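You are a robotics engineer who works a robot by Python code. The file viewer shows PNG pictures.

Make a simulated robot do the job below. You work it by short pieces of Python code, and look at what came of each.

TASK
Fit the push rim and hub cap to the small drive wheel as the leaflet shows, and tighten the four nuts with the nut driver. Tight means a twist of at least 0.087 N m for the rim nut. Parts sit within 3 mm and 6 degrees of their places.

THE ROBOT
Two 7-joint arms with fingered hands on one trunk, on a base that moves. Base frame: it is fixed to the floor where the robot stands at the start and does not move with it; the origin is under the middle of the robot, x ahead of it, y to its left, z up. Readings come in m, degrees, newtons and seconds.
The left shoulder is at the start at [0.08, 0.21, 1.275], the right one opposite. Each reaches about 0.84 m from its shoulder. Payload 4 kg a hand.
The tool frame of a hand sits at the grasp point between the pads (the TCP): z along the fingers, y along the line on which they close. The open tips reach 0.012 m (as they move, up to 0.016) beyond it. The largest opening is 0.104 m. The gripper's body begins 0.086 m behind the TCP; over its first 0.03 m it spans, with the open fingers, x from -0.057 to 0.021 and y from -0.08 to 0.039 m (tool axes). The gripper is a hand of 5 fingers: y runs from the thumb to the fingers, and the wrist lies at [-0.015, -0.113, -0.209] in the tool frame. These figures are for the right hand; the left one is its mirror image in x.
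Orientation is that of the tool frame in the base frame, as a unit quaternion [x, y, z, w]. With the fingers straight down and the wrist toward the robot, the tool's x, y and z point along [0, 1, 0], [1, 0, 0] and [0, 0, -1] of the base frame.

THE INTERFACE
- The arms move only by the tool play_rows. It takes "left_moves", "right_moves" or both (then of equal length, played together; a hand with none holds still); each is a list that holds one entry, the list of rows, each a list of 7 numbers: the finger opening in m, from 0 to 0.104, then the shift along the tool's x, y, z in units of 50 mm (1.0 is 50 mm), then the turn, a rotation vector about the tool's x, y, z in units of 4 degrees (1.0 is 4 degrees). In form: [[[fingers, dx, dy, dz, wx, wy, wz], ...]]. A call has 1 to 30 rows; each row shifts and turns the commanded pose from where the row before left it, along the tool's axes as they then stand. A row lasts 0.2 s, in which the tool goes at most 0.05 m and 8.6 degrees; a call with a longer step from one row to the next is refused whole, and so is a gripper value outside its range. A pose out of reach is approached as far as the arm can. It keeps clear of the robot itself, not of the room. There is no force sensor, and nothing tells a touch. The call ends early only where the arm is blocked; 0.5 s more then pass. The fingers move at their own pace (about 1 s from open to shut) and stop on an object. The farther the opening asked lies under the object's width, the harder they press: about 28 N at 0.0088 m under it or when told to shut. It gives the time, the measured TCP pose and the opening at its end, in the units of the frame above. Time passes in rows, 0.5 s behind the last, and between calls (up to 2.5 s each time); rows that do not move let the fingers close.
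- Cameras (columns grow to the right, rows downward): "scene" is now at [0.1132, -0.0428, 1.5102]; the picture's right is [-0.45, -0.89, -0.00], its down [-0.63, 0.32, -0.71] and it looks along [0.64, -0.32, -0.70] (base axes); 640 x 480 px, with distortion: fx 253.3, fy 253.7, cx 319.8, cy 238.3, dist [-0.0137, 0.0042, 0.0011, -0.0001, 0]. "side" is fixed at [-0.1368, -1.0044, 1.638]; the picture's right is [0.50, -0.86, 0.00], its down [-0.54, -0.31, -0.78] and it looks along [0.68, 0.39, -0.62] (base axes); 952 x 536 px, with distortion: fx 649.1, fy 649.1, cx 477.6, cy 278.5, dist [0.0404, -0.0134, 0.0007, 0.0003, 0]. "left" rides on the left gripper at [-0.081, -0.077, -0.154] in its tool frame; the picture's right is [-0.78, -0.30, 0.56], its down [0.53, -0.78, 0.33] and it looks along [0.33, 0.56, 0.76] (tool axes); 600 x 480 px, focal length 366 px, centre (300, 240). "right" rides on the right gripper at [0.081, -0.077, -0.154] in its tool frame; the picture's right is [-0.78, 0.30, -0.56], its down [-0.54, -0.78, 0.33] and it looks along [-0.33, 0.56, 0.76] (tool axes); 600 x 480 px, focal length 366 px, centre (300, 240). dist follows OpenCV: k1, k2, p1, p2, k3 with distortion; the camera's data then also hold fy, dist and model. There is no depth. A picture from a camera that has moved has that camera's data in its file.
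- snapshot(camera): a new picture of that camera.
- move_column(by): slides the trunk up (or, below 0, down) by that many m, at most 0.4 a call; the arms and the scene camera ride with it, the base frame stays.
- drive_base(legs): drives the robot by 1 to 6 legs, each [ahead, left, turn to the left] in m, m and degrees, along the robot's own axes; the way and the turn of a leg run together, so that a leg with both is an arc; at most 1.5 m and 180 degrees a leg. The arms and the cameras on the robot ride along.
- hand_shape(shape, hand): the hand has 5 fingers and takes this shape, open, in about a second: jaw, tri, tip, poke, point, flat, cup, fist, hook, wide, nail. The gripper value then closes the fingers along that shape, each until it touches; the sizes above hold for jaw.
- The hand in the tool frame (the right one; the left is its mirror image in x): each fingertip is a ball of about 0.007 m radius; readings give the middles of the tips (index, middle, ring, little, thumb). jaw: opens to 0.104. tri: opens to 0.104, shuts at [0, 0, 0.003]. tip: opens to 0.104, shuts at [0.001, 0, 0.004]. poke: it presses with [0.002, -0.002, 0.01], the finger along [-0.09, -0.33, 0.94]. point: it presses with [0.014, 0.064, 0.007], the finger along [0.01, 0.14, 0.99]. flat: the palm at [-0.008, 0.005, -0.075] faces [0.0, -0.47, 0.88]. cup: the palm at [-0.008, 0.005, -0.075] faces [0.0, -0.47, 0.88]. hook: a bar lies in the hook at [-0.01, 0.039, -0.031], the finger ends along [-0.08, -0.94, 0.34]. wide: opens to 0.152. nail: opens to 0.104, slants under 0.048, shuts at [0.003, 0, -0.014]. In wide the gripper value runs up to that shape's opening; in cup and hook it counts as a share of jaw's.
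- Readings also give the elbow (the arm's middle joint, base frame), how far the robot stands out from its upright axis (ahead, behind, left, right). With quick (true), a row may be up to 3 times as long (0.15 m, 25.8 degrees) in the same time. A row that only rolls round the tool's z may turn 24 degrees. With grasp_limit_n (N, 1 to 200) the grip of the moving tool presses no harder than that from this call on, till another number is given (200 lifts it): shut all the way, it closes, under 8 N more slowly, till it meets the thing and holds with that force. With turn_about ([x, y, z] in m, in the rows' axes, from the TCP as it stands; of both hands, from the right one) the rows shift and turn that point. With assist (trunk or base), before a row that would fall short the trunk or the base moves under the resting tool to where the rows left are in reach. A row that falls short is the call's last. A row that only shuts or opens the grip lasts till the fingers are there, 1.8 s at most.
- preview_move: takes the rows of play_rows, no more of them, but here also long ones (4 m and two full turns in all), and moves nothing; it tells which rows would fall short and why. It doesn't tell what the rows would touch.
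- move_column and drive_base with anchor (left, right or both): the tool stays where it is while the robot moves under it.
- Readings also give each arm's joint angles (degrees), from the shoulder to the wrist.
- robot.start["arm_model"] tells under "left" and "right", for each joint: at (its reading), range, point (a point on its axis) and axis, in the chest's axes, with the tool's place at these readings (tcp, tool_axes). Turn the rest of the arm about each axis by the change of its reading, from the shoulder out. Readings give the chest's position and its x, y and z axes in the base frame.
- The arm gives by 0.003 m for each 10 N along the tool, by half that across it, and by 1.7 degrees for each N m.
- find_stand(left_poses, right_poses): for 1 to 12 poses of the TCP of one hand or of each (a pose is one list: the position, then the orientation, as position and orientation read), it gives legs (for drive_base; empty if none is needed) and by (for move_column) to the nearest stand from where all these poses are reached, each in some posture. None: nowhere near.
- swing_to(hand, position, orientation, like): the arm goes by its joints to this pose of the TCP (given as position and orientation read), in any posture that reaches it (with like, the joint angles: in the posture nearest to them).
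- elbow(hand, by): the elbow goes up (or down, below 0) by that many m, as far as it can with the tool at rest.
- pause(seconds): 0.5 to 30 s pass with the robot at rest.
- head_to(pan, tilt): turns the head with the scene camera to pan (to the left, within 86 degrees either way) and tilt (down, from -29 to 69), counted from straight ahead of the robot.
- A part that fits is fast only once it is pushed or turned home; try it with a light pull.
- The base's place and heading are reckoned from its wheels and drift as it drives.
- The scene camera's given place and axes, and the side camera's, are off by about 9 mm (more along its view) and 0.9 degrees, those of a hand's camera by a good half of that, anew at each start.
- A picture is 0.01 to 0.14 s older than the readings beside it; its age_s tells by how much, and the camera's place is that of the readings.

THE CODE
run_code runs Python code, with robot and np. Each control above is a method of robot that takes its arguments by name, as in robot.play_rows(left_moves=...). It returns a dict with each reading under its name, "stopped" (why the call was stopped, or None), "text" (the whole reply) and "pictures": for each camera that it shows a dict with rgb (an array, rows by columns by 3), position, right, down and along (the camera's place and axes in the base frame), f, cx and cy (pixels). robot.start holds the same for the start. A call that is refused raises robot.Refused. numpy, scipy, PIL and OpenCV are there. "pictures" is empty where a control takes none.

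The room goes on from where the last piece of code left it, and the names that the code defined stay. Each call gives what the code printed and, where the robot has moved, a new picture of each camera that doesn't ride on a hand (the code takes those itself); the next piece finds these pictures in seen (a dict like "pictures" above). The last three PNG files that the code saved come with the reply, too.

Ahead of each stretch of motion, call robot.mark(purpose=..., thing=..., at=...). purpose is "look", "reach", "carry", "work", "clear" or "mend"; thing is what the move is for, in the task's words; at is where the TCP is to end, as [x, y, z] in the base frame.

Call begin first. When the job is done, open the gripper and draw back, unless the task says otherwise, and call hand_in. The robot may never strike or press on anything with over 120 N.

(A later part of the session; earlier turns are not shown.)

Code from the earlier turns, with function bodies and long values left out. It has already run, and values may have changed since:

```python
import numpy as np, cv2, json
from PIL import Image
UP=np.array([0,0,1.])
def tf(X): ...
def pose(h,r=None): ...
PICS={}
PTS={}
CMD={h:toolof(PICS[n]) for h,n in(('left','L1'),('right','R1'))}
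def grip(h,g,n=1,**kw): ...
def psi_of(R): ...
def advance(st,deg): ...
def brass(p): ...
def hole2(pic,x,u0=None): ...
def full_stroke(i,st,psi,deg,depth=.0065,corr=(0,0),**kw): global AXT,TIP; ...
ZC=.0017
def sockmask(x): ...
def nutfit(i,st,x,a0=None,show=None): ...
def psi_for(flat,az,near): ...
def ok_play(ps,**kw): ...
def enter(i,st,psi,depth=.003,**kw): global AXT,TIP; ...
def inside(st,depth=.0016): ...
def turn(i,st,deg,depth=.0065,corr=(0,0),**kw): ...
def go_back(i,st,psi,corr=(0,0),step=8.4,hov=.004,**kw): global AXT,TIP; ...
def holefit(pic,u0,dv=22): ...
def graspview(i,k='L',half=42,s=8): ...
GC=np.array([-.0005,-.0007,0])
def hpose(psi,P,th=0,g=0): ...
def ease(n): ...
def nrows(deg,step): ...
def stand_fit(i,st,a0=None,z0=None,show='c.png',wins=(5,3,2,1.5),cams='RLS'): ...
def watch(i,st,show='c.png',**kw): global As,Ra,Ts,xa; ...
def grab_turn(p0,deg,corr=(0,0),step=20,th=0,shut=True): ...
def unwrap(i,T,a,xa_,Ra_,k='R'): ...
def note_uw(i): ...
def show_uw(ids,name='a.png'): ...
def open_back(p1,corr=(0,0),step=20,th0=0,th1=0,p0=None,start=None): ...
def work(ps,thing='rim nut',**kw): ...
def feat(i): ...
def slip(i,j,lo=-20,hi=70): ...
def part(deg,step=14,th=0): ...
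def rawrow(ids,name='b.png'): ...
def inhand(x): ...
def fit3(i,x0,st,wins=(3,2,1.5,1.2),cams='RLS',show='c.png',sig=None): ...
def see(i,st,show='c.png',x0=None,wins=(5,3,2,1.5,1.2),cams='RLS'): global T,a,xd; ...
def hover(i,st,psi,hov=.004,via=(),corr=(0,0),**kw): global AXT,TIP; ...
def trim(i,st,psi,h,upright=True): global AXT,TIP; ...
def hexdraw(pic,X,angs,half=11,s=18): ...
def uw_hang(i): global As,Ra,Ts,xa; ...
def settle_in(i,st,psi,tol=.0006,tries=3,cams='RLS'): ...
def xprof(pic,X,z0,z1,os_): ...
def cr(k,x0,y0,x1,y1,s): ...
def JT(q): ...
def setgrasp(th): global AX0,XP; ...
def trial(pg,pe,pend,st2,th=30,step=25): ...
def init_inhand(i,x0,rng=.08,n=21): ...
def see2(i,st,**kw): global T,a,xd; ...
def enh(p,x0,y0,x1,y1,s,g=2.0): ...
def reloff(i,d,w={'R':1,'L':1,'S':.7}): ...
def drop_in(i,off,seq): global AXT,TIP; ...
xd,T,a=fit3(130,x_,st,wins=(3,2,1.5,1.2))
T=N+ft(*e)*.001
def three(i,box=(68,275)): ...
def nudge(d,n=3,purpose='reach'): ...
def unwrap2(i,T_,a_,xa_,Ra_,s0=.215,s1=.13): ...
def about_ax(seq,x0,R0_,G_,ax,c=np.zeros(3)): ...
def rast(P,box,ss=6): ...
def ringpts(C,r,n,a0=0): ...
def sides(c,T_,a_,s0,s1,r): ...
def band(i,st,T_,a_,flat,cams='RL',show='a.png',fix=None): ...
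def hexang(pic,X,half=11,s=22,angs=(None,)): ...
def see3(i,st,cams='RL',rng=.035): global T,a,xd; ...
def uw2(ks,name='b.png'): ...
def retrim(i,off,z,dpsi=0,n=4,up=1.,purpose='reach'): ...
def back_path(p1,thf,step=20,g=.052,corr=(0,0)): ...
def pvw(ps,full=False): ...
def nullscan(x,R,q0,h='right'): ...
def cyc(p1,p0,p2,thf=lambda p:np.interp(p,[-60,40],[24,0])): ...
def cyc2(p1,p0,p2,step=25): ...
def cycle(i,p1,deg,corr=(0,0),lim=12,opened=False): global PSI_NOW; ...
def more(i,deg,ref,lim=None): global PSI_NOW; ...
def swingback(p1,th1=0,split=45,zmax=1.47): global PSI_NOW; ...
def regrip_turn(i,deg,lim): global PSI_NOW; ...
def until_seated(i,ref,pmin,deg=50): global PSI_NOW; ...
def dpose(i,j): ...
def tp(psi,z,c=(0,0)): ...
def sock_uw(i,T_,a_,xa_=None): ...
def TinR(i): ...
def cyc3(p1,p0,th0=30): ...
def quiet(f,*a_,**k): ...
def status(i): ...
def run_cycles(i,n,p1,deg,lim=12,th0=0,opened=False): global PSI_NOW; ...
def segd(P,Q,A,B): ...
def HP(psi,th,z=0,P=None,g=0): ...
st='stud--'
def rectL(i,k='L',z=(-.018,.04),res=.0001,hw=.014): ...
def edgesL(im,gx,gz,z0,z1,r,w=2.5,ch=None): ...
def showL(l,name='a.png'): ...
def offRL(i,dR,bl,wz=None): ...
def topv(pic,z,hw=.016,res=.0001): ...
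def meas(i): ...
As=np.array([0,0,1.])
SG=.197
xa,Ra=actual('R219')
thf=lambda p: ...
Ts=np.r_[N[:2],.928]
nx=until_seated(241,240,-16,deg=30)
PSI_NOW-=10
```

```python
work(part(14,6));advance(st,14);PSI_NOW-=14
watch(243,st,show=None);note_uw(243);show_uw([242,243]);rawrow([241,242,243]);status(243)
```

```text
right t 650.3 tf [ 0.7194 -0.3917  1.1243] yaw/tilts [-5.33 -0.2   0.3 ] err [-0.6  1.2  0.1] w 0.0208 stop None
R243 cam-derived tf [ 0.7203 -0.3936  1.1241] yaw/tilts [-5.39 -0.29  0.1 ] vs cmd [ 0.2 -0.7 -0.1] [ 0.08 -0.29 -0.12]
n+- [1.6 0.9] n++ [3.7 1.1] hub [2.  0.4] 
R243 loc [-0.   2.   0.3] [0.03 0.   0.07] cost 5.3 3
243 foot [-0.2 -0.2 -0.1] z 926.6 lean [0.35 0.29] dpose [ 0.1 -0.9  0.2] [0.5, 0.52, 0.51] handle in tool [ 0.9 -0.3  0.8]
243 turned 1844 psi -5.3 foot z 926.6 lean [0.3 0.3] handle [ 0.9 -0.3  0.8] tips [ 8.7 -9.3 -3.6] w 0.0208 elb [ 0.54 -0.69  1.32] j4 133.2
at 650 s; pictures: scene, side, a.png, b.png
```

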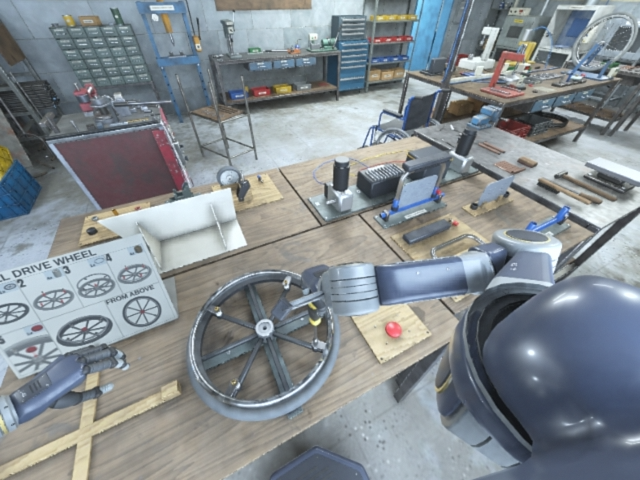

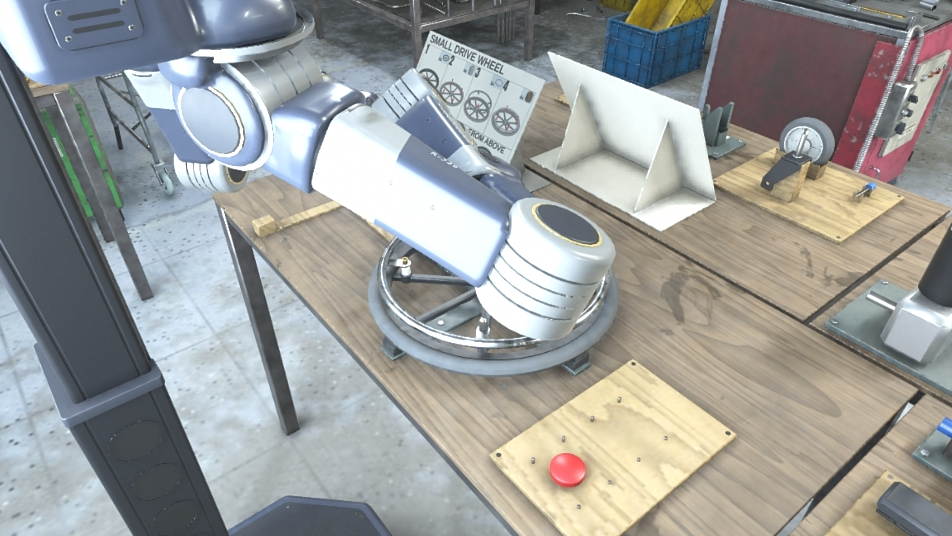

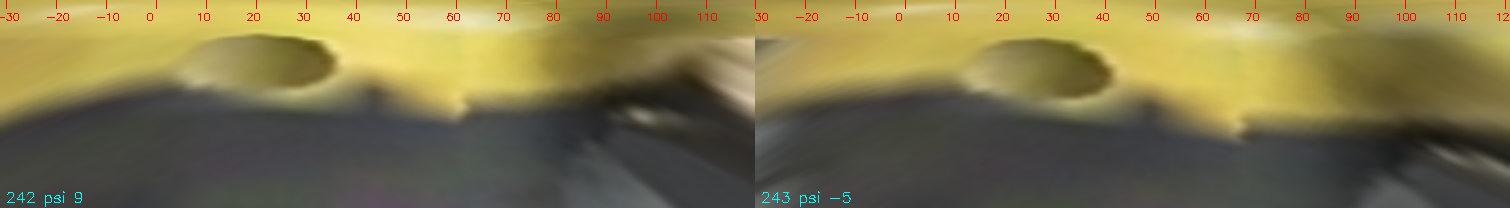

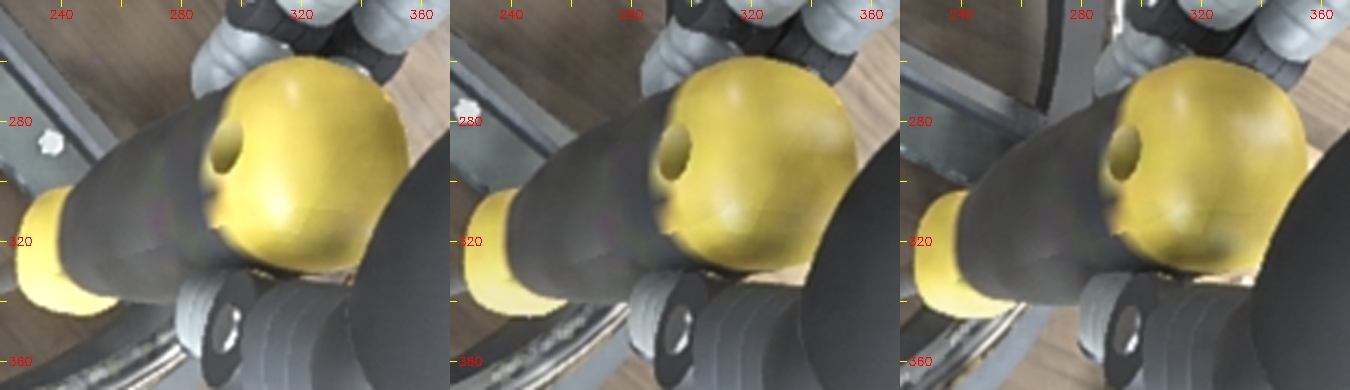

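```python
def tab(ids):
    for i in ids:
        if f'R{i}' not in PICS: continue
        rd=PICS[f'R{i}']['read'];x_,R_=pose('right',rd);print(i,np.round(tf(x_),4),'psi %.1f'%psi_of(R_),'w',rd['right_width'],np.array(rd['right_fingertips'])[[0,1,4],0]*1e3)
tab(range(122,142));print();tab(range(170,179))
def rawgrid(rows,name):
    Image.fromarray(np.vstack([np.hstack([cv2.putText(cv2.resize(PICS[f'R{i}']['rgb'][240:370,220:370],None,fx=2.2,fy=2.2,interpolation=cv2.INTER_CUBIC).copy(),'%d psi %.0f'%(i,psi_of(pose('right',PICS[f'R{i}']['read'])[1])),(5,20),0,.6,(255,0,0),2) for i in r]) for r in rows])).save(name)
rawgrid([[171,173,174,175,176,177],[207,208,209,210,211,212],[237,238,240,241,242,243]],'a.png')
```

```text
122 [ 0.949  -0.3945  1.1297] psi -86.7 w 0.0186 [ 7.7 -9.4 -1. ]
123 [ 0.9483 -0.3945  1.1273] psi -63.8 w 0.0183 [ 8.3 -8.9  6.2]
124 [ 0.949  -0.3944  1.1267] psi -108.9 w 0.0183 [ 8.  -7.3 -9.6]
125 [ 0.9483 -0.3961  1.1218] psi -109.5 w 0.0498 [ 8.3 -9.   0.2]
126 [ 0.9428 -0.3917  1.1195] psi 50.0 w 0.0511 [ 9.1 -9.2 -0.5]
127 [ 0.9489 -0.3876  1.1647] psi 49.9 w 0.0198 [ 9.4 -9.   0.3]
128 [ 0.7179 -0.1623  1.1456] psi 171.6 w 0.0191 [ 8.  -8.1  1.1]
129 [ 0.7175 -0.1629  1.1387] psi 170.3 w 0.0191 [ 8.  -8.1  1.1]
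130 [ 0.7162 -0.1638  1.1355] psi 158.2 w 0.0194 [ 8.9 -7.6 -1.2]
131 [ 0.7164 -0.163   1.1397] psi 158.2 w 0.0194 [ 8.9 -8.7 -1.2]
132 [ 0.7171 -0.1644  1.1404] psi 158.3 w 0.0194 [ 8.9 -7.9 -0.2]
133 [ 0.72   -0.1656  1.136 ] psi 158.3 w 0.0194 [ 8.9 -7.9 -0.2]
134 [ 0.7203 -0.1671  1.1357] psi 158.3 w 0.0196 [ 8.9 -9.2 -0.2]
135 [ 0.7202 -0.1677  1.1357] psi 172.4 w 0.0196 [ 8.9 -9.2 -0.2]
136 [ 0.7204 -0.1665  1.1361] psi 172.3 w 0.0195 [ 8.9 -9.2  1.1]
137 [ 0.721  -0.1663  1.1382] psi 172.4 w 0.0195 [ 8.9 -9.2  1.1]
138 [ 0.7221 -0.1687  1.1396] psi 172.4 w 0.0195 [ 8.9 -9.2  1.1]
139 [ 0.724  -0.1689  1.138 ] psi 172.4 w 0.0195 [ 8.9 -9.2  1.1]
140 [ 0.7224 -0.1688  1.1348] psi 172.4 w 0.0195 [ 8.9 -9.2 -0.3]
141 [ 0.7203 -0.1694  1.1355] psi 172.3 w 0.0195 [ 9.4 -9.2 -1.9]

170 [ 0.7197 -0.1631  1.1242] psi -40.1 w 0.0206 [ 9.4 -9.2  0.5]
171 [ 0.72   -0.1631  1.1253] psi 170.2 w 0.0515 [ 9.3 -9.1  0.1]
172 [ 0.7193 -0.1614  1.125 ] psi 120.1 w 0.0185 [ 9.9 -7.5 -1.1]
173 [ 0.7199 -0.1616  1.1243] psi 70.3 w 0.0179 [ 9.8 -7.5 -1.1]
174 [ 0.7198 -0.1585  1.1248] psi 20.3 w 0.0181 [ 9.8 -7.6 -1.1]
175 [ 0.7209 -0.1618  1.1253] psi -29.2 w 0.0191 [ 7.9 -9.5 -3.6]
176 [ 0.7234 -0.161   1.1255] psi -53.9 w 0.0171 [  9.5 -10.8 -13. ]
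177 [ 0.7214 -0.1636  1.1252] psi -54.9 w 0.0553 [ 9.1 -7.8  0.2]
178 [ 0.7171 -0.1635  1.1219] psi 97.0 w 0.0518 [ 9.  -7.7  0.1]
at 650 s; pictures: a.png
```

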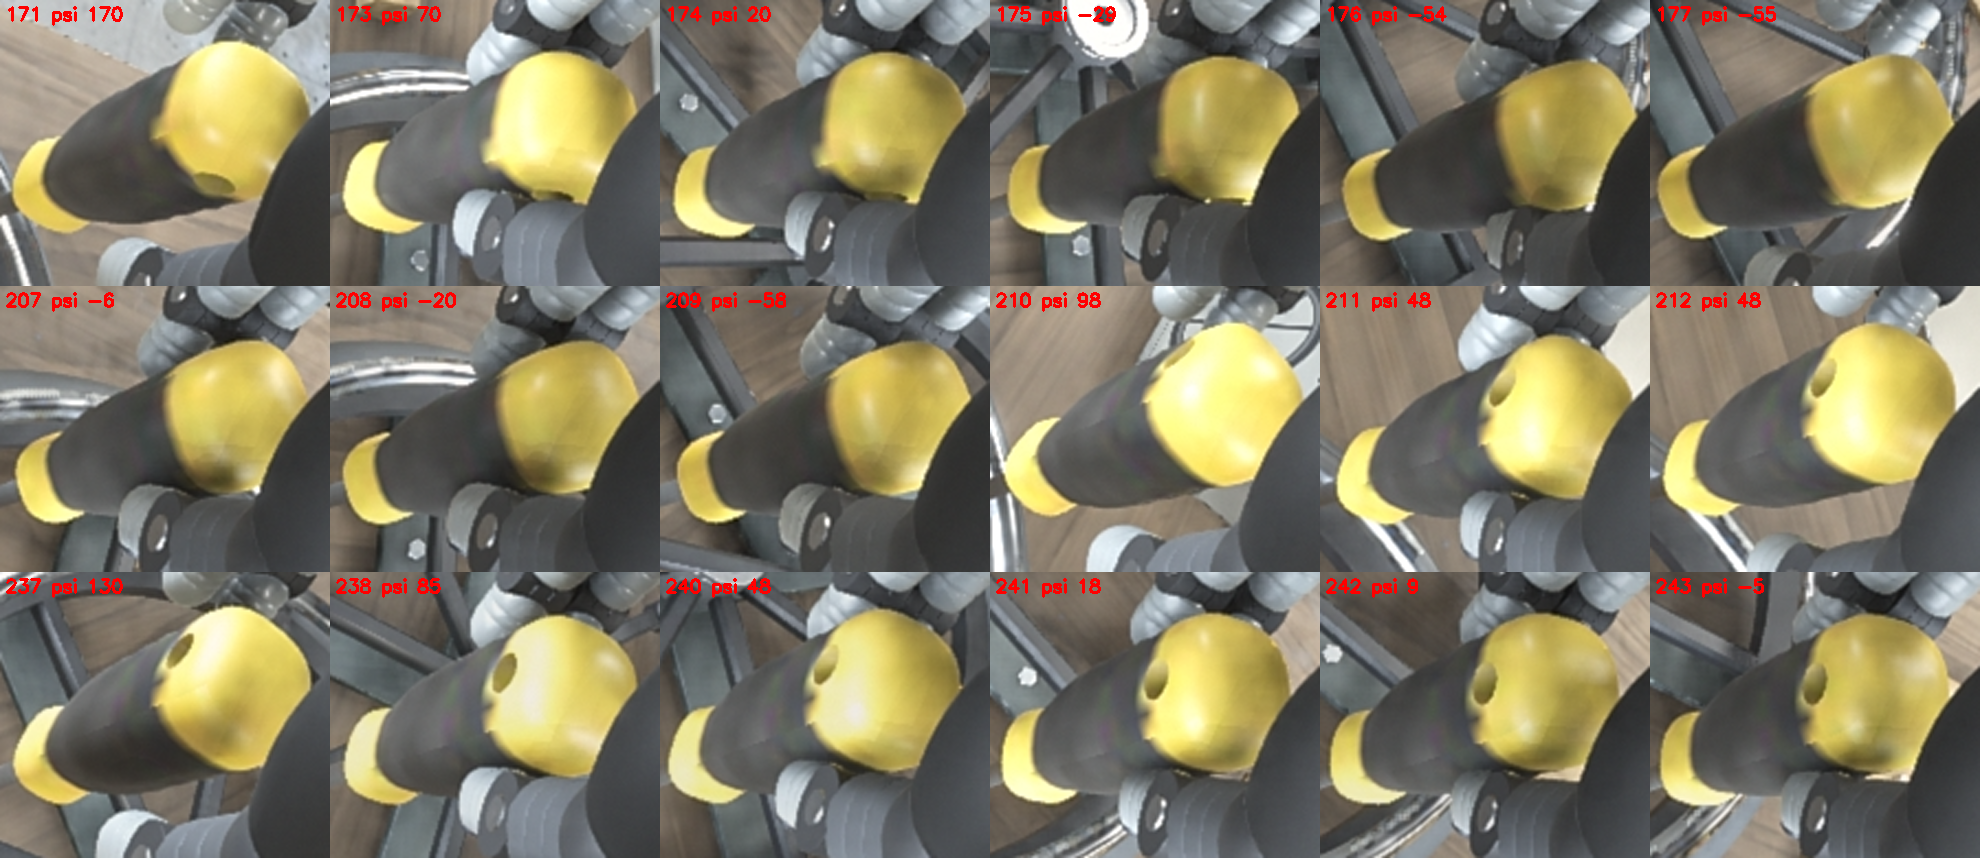

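```python
ps=part(18,6);print(pvw(ps));work(ps);advance(st,18);PSI_NOW-=18
watch(244,st,show=None);note_uw(244);rawgrid([[241,242,243,244]],'a.png');status(244)
```

```text
every row is in reach
right t 651.4 tf [ 0.7186 -0.3921  1.1241] yaw/tilts [-23.34   0.08   0.08] err [-0.3  0.7 -0.3] w 0.0204 stop None
R244 cam-derived tf [ 0.7185 -0.394   1.1244] yaw/tilts [-23.36   0.15  -0.09] vs cmd [-0.5 -1.3 -0.1] [-0.03  0.18 -0.04]
n+- [1.2 0.6] hub [0.6 0.9] 
R244 loc [ 0.9  0.4 -0.5] [ 0.01 -0.01  0.02] cost 1.5 2
244 foot [-0.2 -0.6  0.1] z 926.8 lean [0.34 0.22] dpose [-0.1 -0.4  0.1] [0.55, 0.51, 0.52] handle in tool [ 1.5 -0.3  0.2]
244 turned 1862 psi -23.3 foot z 926.8 lean [0.3 0.2] handle [ 1.5 -0.3  0.2] tips [ 8.7 -9.8 -5. ] w 0.0204 elb [ 0.57 -0.66  1.28] j4 130.9
at 651 s; pictures: scene, side, a.png
```

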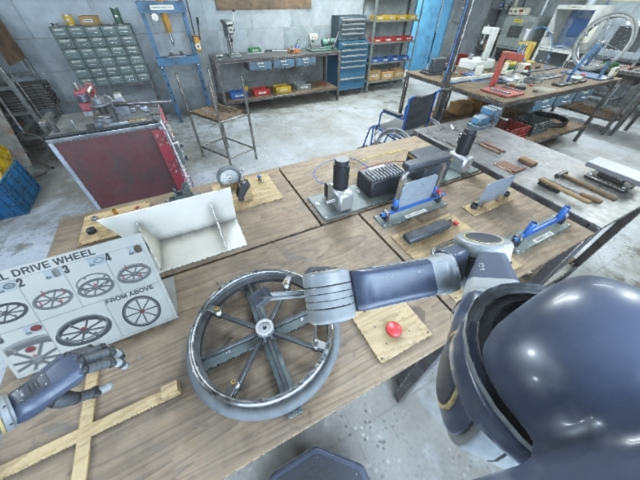

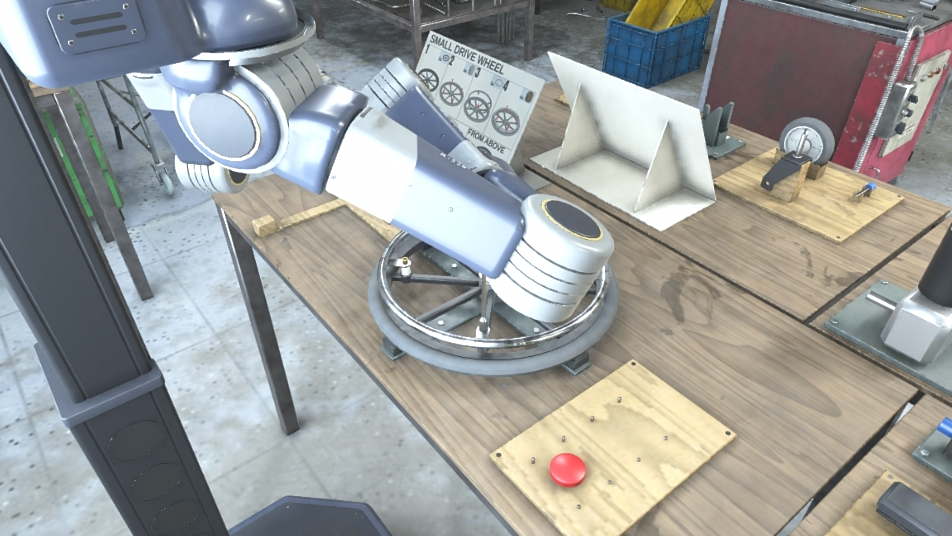

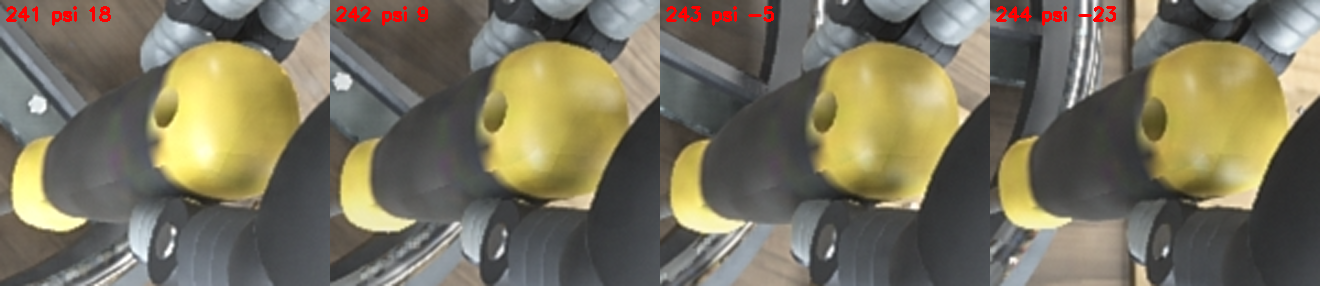

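```python
robot.mark(purpose='work',thing='nut driver',at=CMD['right'][0].tolist())
grip('right',.052)
watch(245,st,show=None);note_uw(245);show_uw([244,245]);dpose(244,245);status(245);rawgrid([[243,244,245]],'b.png')
```

```text
right t 652.9 tf [ 0.72   -0.3936  1.1245] yaw/tilts [-24.22   0.08  -0.08] err [ 1.1 -0.8  0.1] w 0.0516 stop None
R245 cam-derived tf [ 0.7195 -0.3939  1.1219] yaw/tilts [-24.2    0.08  -0.05] vs cmd [ 0.6 -1.1 -2.6] [-0.01  0.09 -0.88]
n+- [0.5 0.4] hub [0.9 0.8] 
R245 loc [0.5 0.4 0.1] [ 0.01 -0.01 -0.  ] cost 0.4 2
245 foot [-0.  -0.3 -0.3] z 926.5 lean [-0.04 -0.04] dpose [-0.2 -0.5  0.3] [0.59, 0.53, 0.49] handle in tool [ 0.4 -1.5 -1.3]
meta [ 1.01  0.13 -2.53] [ 0.045 -0.078 -0.844]
read [ 1.41 -1.5   0.4 ] [-0.163  0.005 -0.873]
joints [-0.3 -0.2  0.2 -0.3 -0.1 -0.6  0.6]
twist [-1.   -0.   -0.4   0.9   0.14  0.6  -0.8 ] push [ 0.01  1.61  2.34  1.3  -1.13 -0.01  0.09]
245 turned 1862 psi -24.2 foot z 926.5 lean [-0. -0.] handle [ 0.4 -1.5 -1.3] tips [ 9.4 -9.1 -0.2] w 0.0516 elb [ 0.57 -0.65  1.28] j4 130.6
at 653 s; pictures: scene, side, a.png, b.png
```

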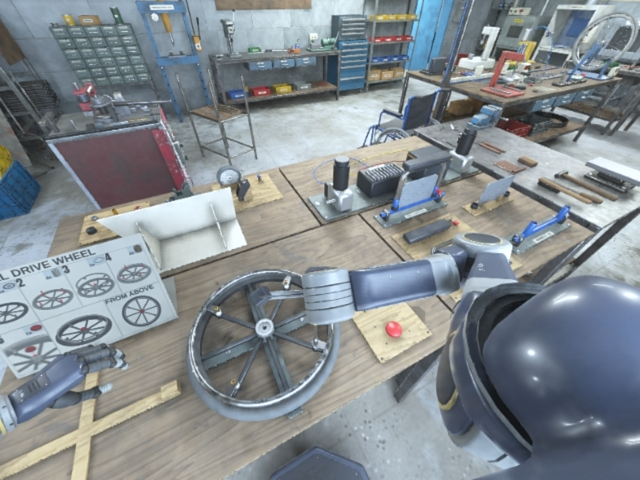

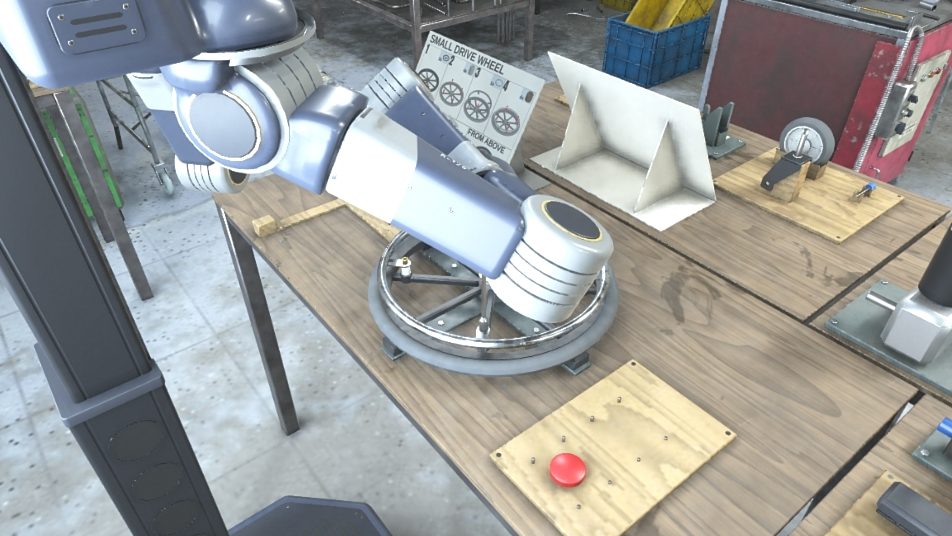

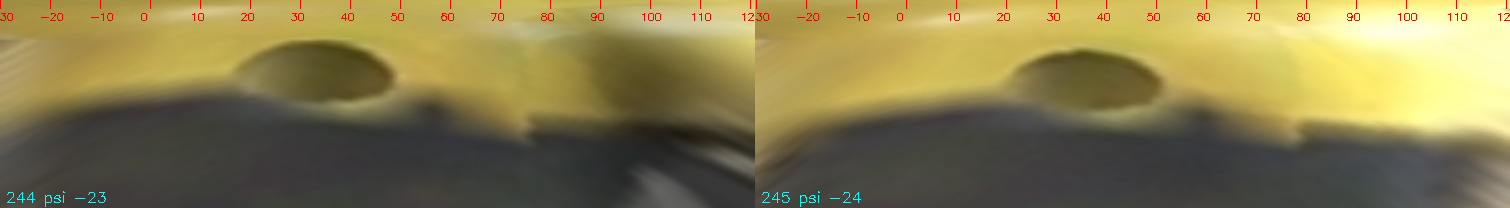

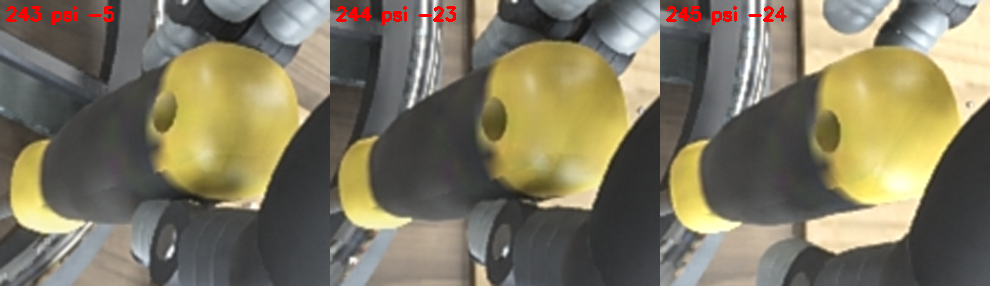

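```python
dpose(183,184);dpose(153,154)
CMD['right']=(xa,Ra);PSI_NOW=-24.2
work(back_path(22,lambda p:0,16));PSI_NOW=22
watch(246,st,show=None);note_uw(246);status(246)
def lift_turn(p0,deg,dz=.0013,step=9,th=0):
    CMD['right']=(xa,Ra);Pg=Ts+As*SG;Pv=np.r_[Ts[:2],Pg[2]+dz]
    return [hpose(p0,Pg,th,.04),hpose(p0,Pg,th,0),hpose(p0-1,Pg+UP*dz,th,0)]+[hpose(p0-1-(deg-1)*k,Pg+UP*dz+(Pv-Pg-UP*dz)*k,th,0) for k in ease(nrows(deg,step))]
work(lift_turn(22,30),grasp_limit_n=20);PSI_NOW=-8
watch(247,st,show=None);note_uw(247);status(247);show_uw([246,247]);rawgrid([[245,246,247]],'b.png')
```

```text
meta [ 0.26  0.25 -1.31] [0.004 0.004 0.116]
read [-0.3  -0.33 -1.7 ] [0. 0. 0.]
joints [ 0.1 -0.1 -0.1  0.2  0.   0.   0.1]
twist [-1.    0.   -0.15  0.97 -0.15  0.72 -0.68] push [ 0.01  5.75 -1.36  0.42 -1.44 -0.31 -0.09]
meta [-0.48  0.96 -1.68] [0.107 0.007 0.259]
read [0.34 0.23 0.4 ] [ 0.221 -0.224  0.26 ]
joints [ 0.   0.  -0.1  0.   0.   0.  -0.2]
twist [-1.    0.    0.02 -0.91 -0.32  0.04 -0.73] push [ 0.01  3.85 -1.06 -0.38  0.01 -1.33 -0.06]
right t 654.2 tf [ 0.7192 -0.3932  1.126 ] yaw/tilts [22.12 -0.03 -0.36] err [ 0.2 -1.3  2.5] w 0.0513 stop None
R246 cam-derived tf [ 0.7196 -0.3926  1.1269] yaw/tilts [22.1  -0.1  -0.34] vs cmd [ 0.6 -0.6  3.4] [-0.28 -0.22  0.1 ]
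n++ [ 1.  -0.7] hub [ 0.6 -0.2] 
R246 loc [-0.4  0.3 -0.7] [0.   0.03 0.01] cost 1.0 2
246 foot [-0.4 -0.5  0.1] z 926.6 lean [-0.01 -0.21] dpose [-0.2 -0.4  0.1] [0.59, 0.46, 0.49] handle in tool [-0.5 -1.   2.6]
246 turned 1862 psi 22.1 foot z 926.6 lean [-0.  -0.2] handle [-0.5 -1.   2.6] tips [ 9.4 -9.1 -0.2] w 0.0513 elb [ 0.49 -0.72  1.37] j4 131.2
right t 656.8 tf [ 0.7195 -0.3892  1.1237] yaw/tilts [-7.4   0.14  0.18] err [ 0.5  3.3 -1.2] w 0.0201 stop None
R247 cam-derived tf [ 0.7195 -0.3914  1.1236] yaw/tilts [-7.47  0.2   0.01] vs cmd [ 0.6  1.1 -1.4] [0.04 0.2  0.53]
n+- [1.8 0.3] n++ [2.7 1.1] hub [2.2 0.7] 
R247 loc [ 0.2  1.7 -0.1] [ 0.04 -0.    0.02] cost 2.4 3
247 foot [-0.3 -0.5  0.2] z 926.8 lean [ 0.2  -0.21] dpose [-0.2 -0.4  0.1] [0.46, 0.51, 0.52] handle in tool [-3.5  0.5 -0.4]
247 turned 1862 psi -7.4 foot z 926.8 lean [ 0.2 -0.2] handle [-3.5  0.5 -0.4] tips [ 9.7 -7.5 -8.1] w 0.0201 elb [ 0.54 -0.68  1.31] j4 133.2
at 657 s; pictures: scene, side, a.png, b.png
```

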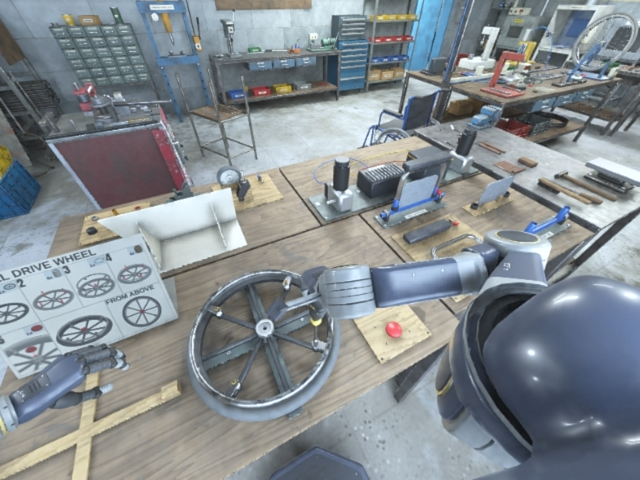

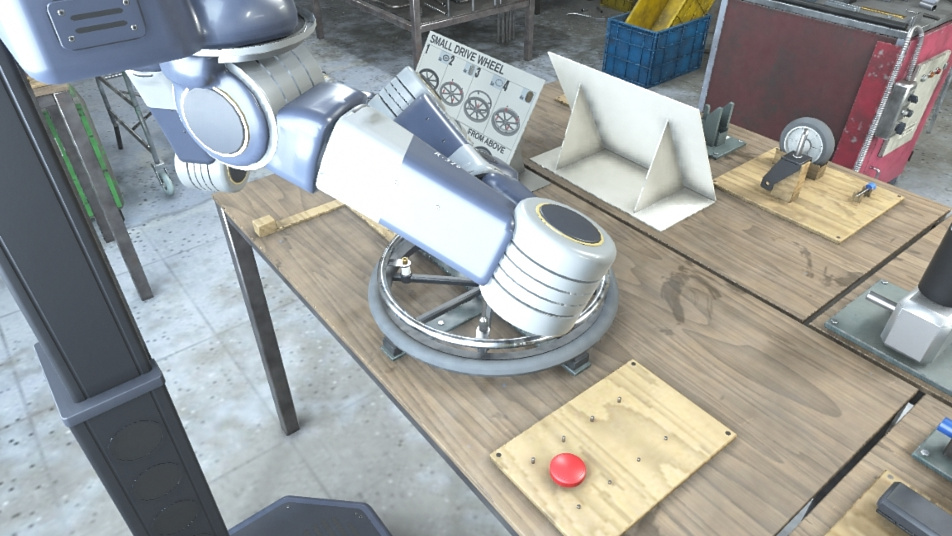

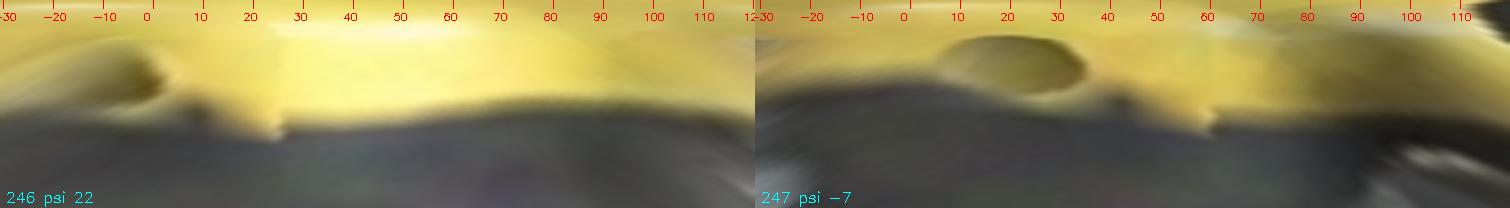

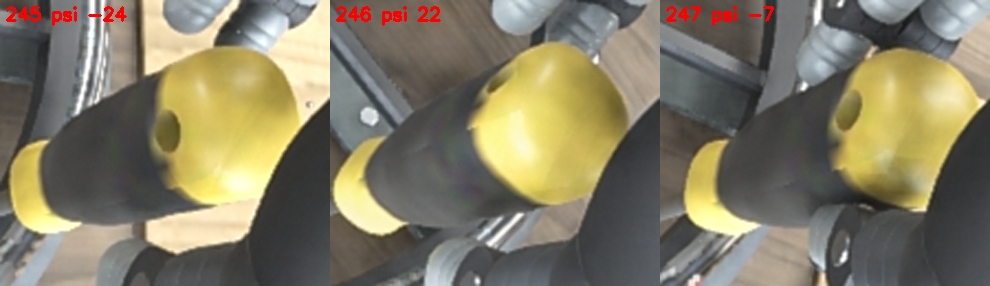

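```python
robot.mark(purpose='work',thing='nut driver',at=CMD['right'][0].tolist())
grip('right',.054)
watch(248,st,show=None);note_uw(248);dpose(247,248);status(248);show_uw([246,248])
SG=.195;CMD['right']=(xa,Ra);Pg=Ts+As*SG;x0=xa+Ra@GC;p0=psi_of(Ra)
ps=[hpose(p0+(7-p0)*k,x0+(Pg-x0)*k,30*k,.054) for k in ease(4)]
print(pvw(ps+[hpose(7,Pg+UP*.045,30)]+[hpose(7+48*k,Pg+UP*.045+(PTS['n++']-PTS['n--'])*k,30) for k in(.25,.5,.75,1)]))
```

```text
right t 658.5 tf [ 0.7194 -0.3902  1.1248] yaw/tilts [-8.06  0.32  0.04] err [ 0.5  2.3 -0.1] w 0.0538 stop None
R248 cam-derived tf [ 0.7201 -0.3915  1.1248] yaw/tilts [-8.13  0.35  0.01] vs cmd [ 1.1  1.  -0.1] [ 0.06  0.34 -0.13]
n+- [ 1.1 -1.1] n++ [ 2.1 -0.7] hub [ 1. -1.] 
R248 loc [-1.1  1.  -0.3] [0.03 0.02 0.02] cost 2.7 3
248 foot [-0.2 -0.4  0. ] z 926.8 lean [ 0.13 -0.01] dpose [ 0.  -0.8  0.1] [0.52, 0.53, 0.55] handle in tool [-1.1  0.3  0.7]
meta [ 0.53 -0.1   1.29] [-0.031  0.141 -0.664]
read [-0.06 -0.98  1.1 ] [-0.18   0.143 -0.667]
joints [-0.5  0.   0.7 -0.2  0.6 -0.9  0.3]
twist [-1.   -0.   -0.34  0.91  0.06  0.6  -0.8 ] push [ 0.01  1.17  2.62  1.4  -1.11  0.28  0.09]
248 turned 1862 psi -8.1 foot z 926.8 lean [ 0.1 -0. ] handle [-1.1  0.3  0.7] tips [ 8.1 -8.1 -1.1] w 0.0538 elb [ 0.54 -0.68  1.31] j4 133.0
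every row is in reach
at 658 s; pictures: scene, side, a.png
```

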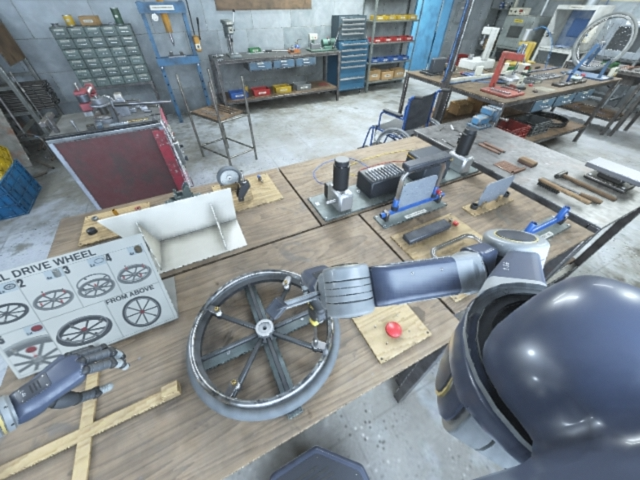

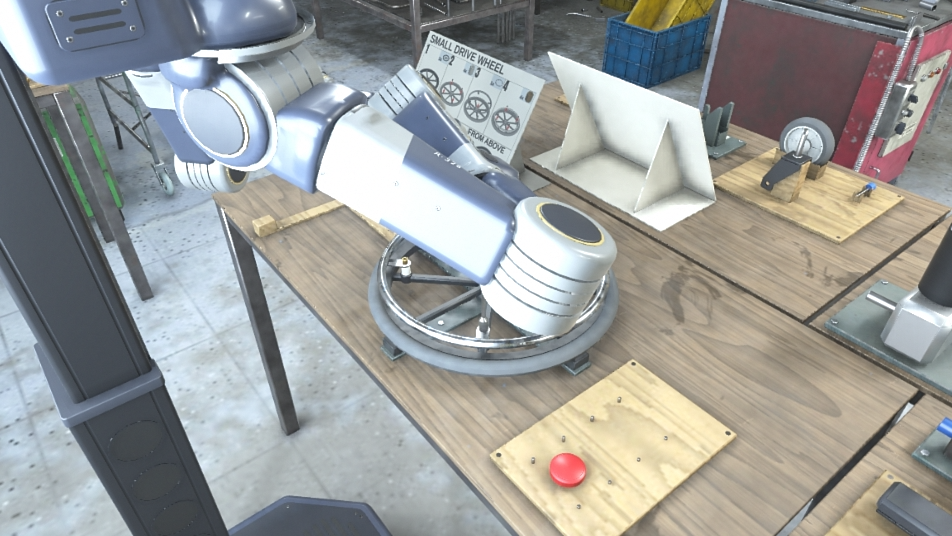

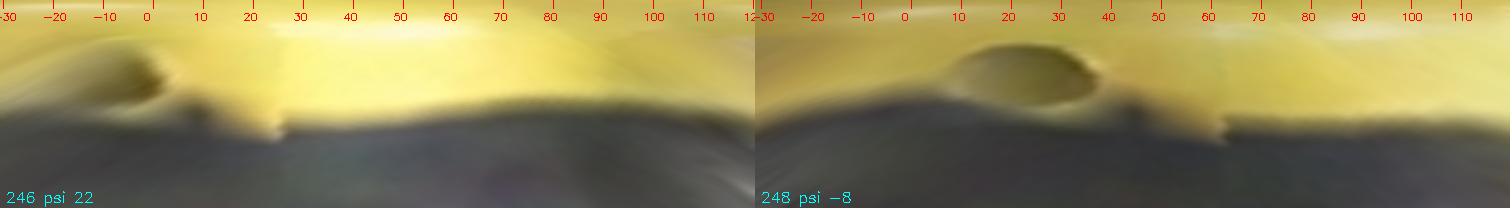

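```python
ps=[hpose(p0+(12-p0)*k,x0+(Pg-x0)*k,30*k,.054) for k in ease(4)]
robot.mark(purpose='reach',thing='nut driver',at=ps[-1][0].tolist());ok_play(ps,quick=True);PSI_NOW=12
watch(249,st,show=None);note_uw(249);status(249)
assert np.degrees(np.hypot(*As[:2]))<2 and np.linalg.norm(Ra.T@(Ts+As*SG-xa))<.006
CMD['right']=(xa,Ra);Pg=Ts+As*SG
ps=[hpose(12,Pg,30,.04),hpose(12,Pg,30,0)]+[hpose(12,Pg+UP*z,30,0) for z in(.005,.014,.028,.042)]
robot.mark(purpose='carry',thing='nut driver',at=ps[-1][0].tolist());ok_play(ps,grasp_limit_n=24)
PTS['n--'][2]=.9339
setgrasp(30);xd=np.array([-.001,-.0006,0,-.02,0]);see3(250,st,'RL',.035)
uw2([250]);Image.fromarray(np.hstack([cv2.resize(sock_uw(250,TinR(250),a),(900,450)),hexang('R250',PTS['n--']+[0,0,ZC])])).save('a.png')
```

```text
right t 659.8 tf [ 0.7196 -0.3915  1.1223] yaw/tilts [  9.63  10.06 -28.47] err [ 0.5 -0.3  0.6] w 0.0537 stop None
R249 cam-derived tf [ 0.718  -0.3901  1.121 ] yaw/tilts [  9.51  10.08 -28.54] vs cmd [-1.1  1.1 -0.7] [-0.13 -0.03  0.09]
n+- [-0.7 -0.9] hub [-1.9 -1.7] bolt3 [-1.1 -0.9] 
R249 loc [-0.1 -1.3  0.1] [-0.02  0.   -0.01] cost 1.3 3
249 foot [ 0.3 -0.2 -0.1] z 926.7 lean [-0.29  0.26] dpose [ 0.1 -0.4  0.2] [0.5, 0.46, 0.51] handle in tool [-0.1 -0.7 -0.5]
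249 turned 1862 psi 12.1 foot z 926.7 lean [-0.3  0.3] handle [-0.1 -0.7 -0.5] tips [ 8.1 -8.1 -1.1] w 0.0537 elb [ 0.64 -0.62  1.35] j4 129.2
right t 662.1 tf [ 0.7194 -0.3881  1.1629] yaw/tilts [  9.41   9.97 -28.36] err [ 1.2  2.  -0.7] w 0.0241 stop None
R250 cam-derived tf [ 0.7181 -0.3891  1.1629] yaw/tilts [  9.44   9.89 -28.43] vs cmd [-0.   1.  -0.7] [ 0.01 -0.19  0.  ]
n+- [ 0.6 -0.1] hub [ 0.1 -0.2] 
R250 loc [ 0.  -0.1 -0.5] [ 0.01  0.01 -0.  ] cost 0.5 2
init 96.4 [-0.3  0.4]
250 grasp [-1.8 -0.3  0.7] tilt [0.06 0.38] dpose [ 0.3  0.1 -0.3] tip-nut [ 1.82  2.17 32.44] lean [-0.53 -0.22] [0.49, 0.45]
psi 12.0 [  34.   84. -105.  132.   35. -107.   73.] 0.0241 [ 8.9 -7.2  1. ]
at 662 s; pictures: scene, side, c.png, b.png, a.png
```

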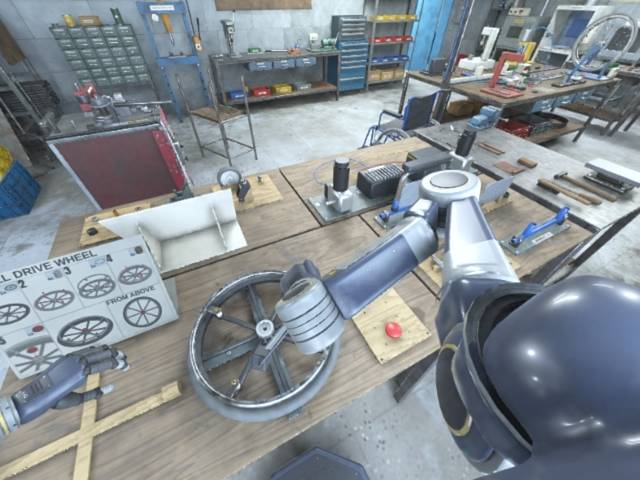

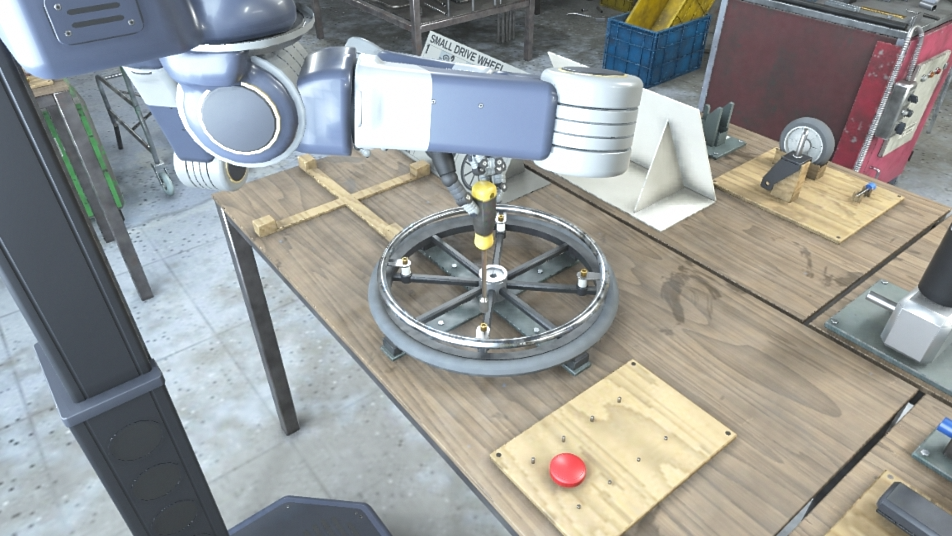

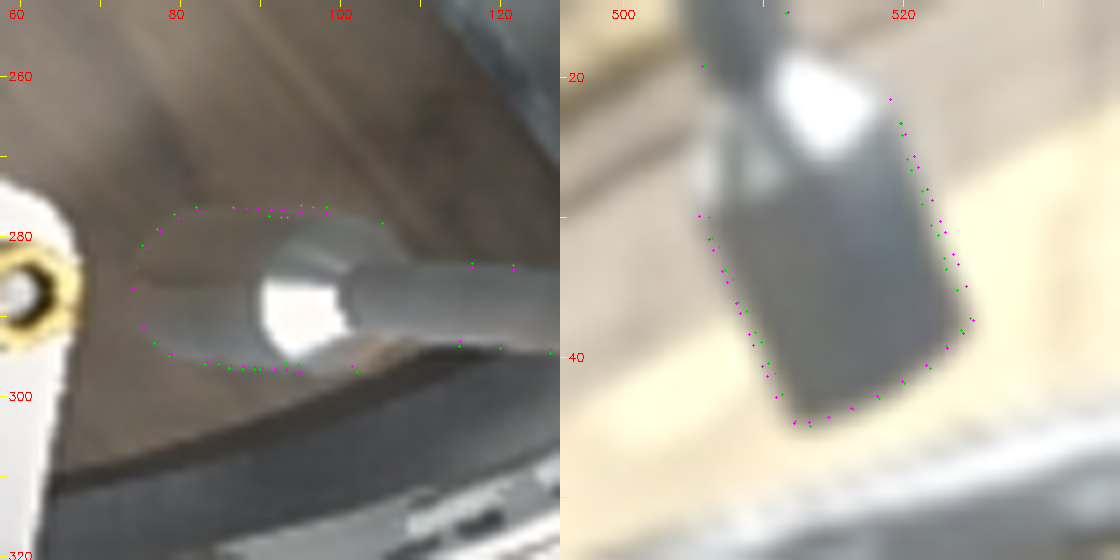

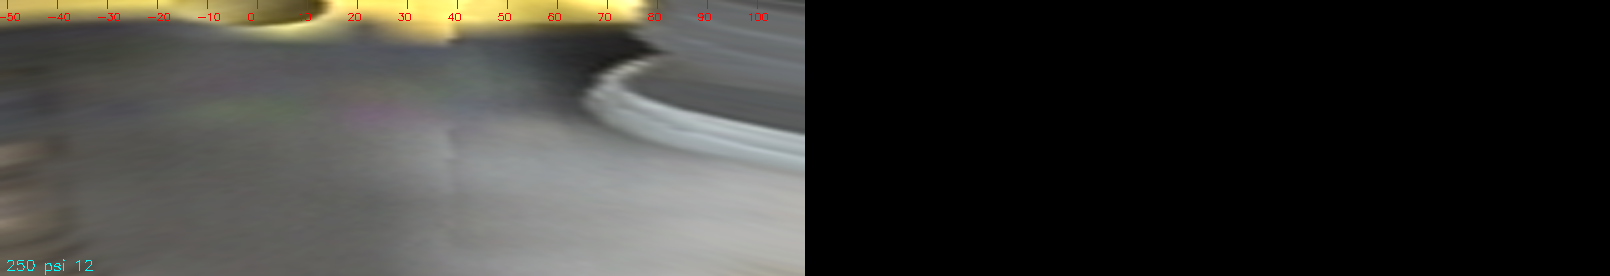

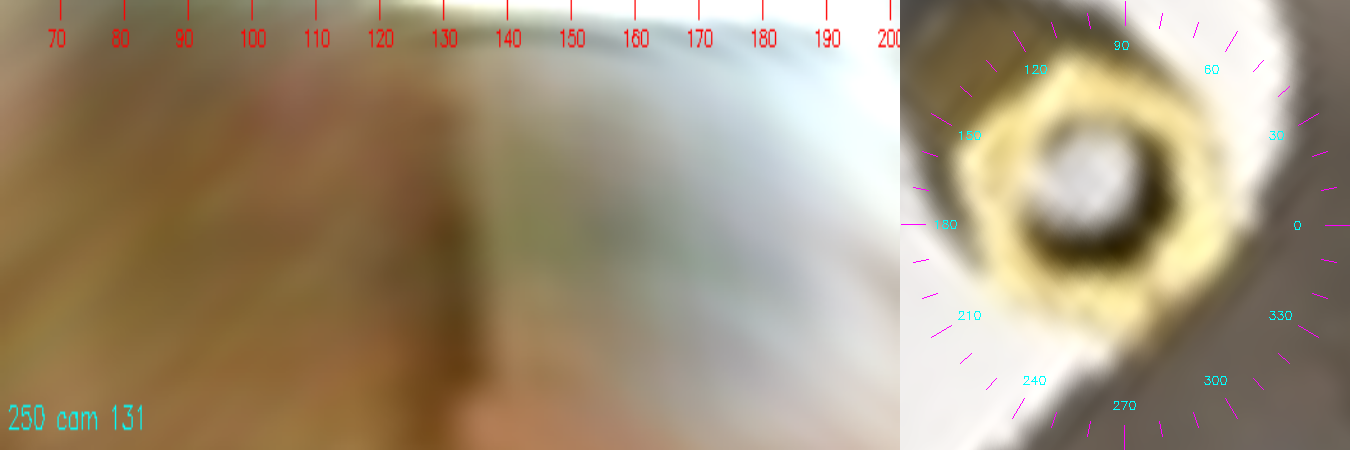

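```python
st='stud++'
ps=hover(250,st,58.5,hov=.007,via=[((.83,-.282,.975),35)],v=.04,w=8.4)
print(len(ps),pvw(ps))
robot.mark(purpose='mend',thing='rim nut',at=ps[-1][0].tolist());ok_play(ps)
see3(251,st,'RLS',.035)
Image.fromarray(np.hstack([cv2.resize(sock_uw(251,TinR(251),a),(900,450)),hexang('R251',PTS['n++']+[0,0,ZC])])).save('b.png')
off,_=band(251,st,T,a,182.5,cams='RL',fix=1)
```

```text
10 every row is in reach
right t 665.2 tf [ 0.9485 -0.1626  1.1405] yaw/tilts [ 55.84  10.26 -28.25] err [1.2 0.9 2.2] w 0.0229 stop None
R251 cam-derived tf [ 0.9478 -0.1653  1.1418] yaw/tilts [ 55.78  10.23 -28.21] vs cmd [ 0.5 -1.8  3.4] [ 0.27 -0.02 -0.19]

init 104.7 [-1.5  1.2]
251 grasp [-1.8 -0.9  0.9] tilt [-1.56  1.36] dpose [ 0.9 -0.1 -1.1] tip-nut [ 7.21 -1.55 10.96] lean [-1.82 -0.24] [0.42, 0.41, 0.46]
psi 58.3 [  8.  85. -99.  75.  48. -50.  16.] 0.0229 [  8.3 -10.4  -0.1]
   R sides 0.10 0.30 r 7.65 3.22 nut [-0.4  -0.16] nose -0.44 flat 182 diff [16.46  3.03] chi 8.8
   L sides -0.10 0.35 r 7.05 3.32 nut [ 0.02 -0.59] nose -4.99 flat 182 diff [-5.61 -0.87] chi 1.8
[11.   -2.25  2.7 ] res [-0.75  0.34 -1.51  0.33]
at 665 s; pictures: scene, side, c.png, b.png, a.png
```

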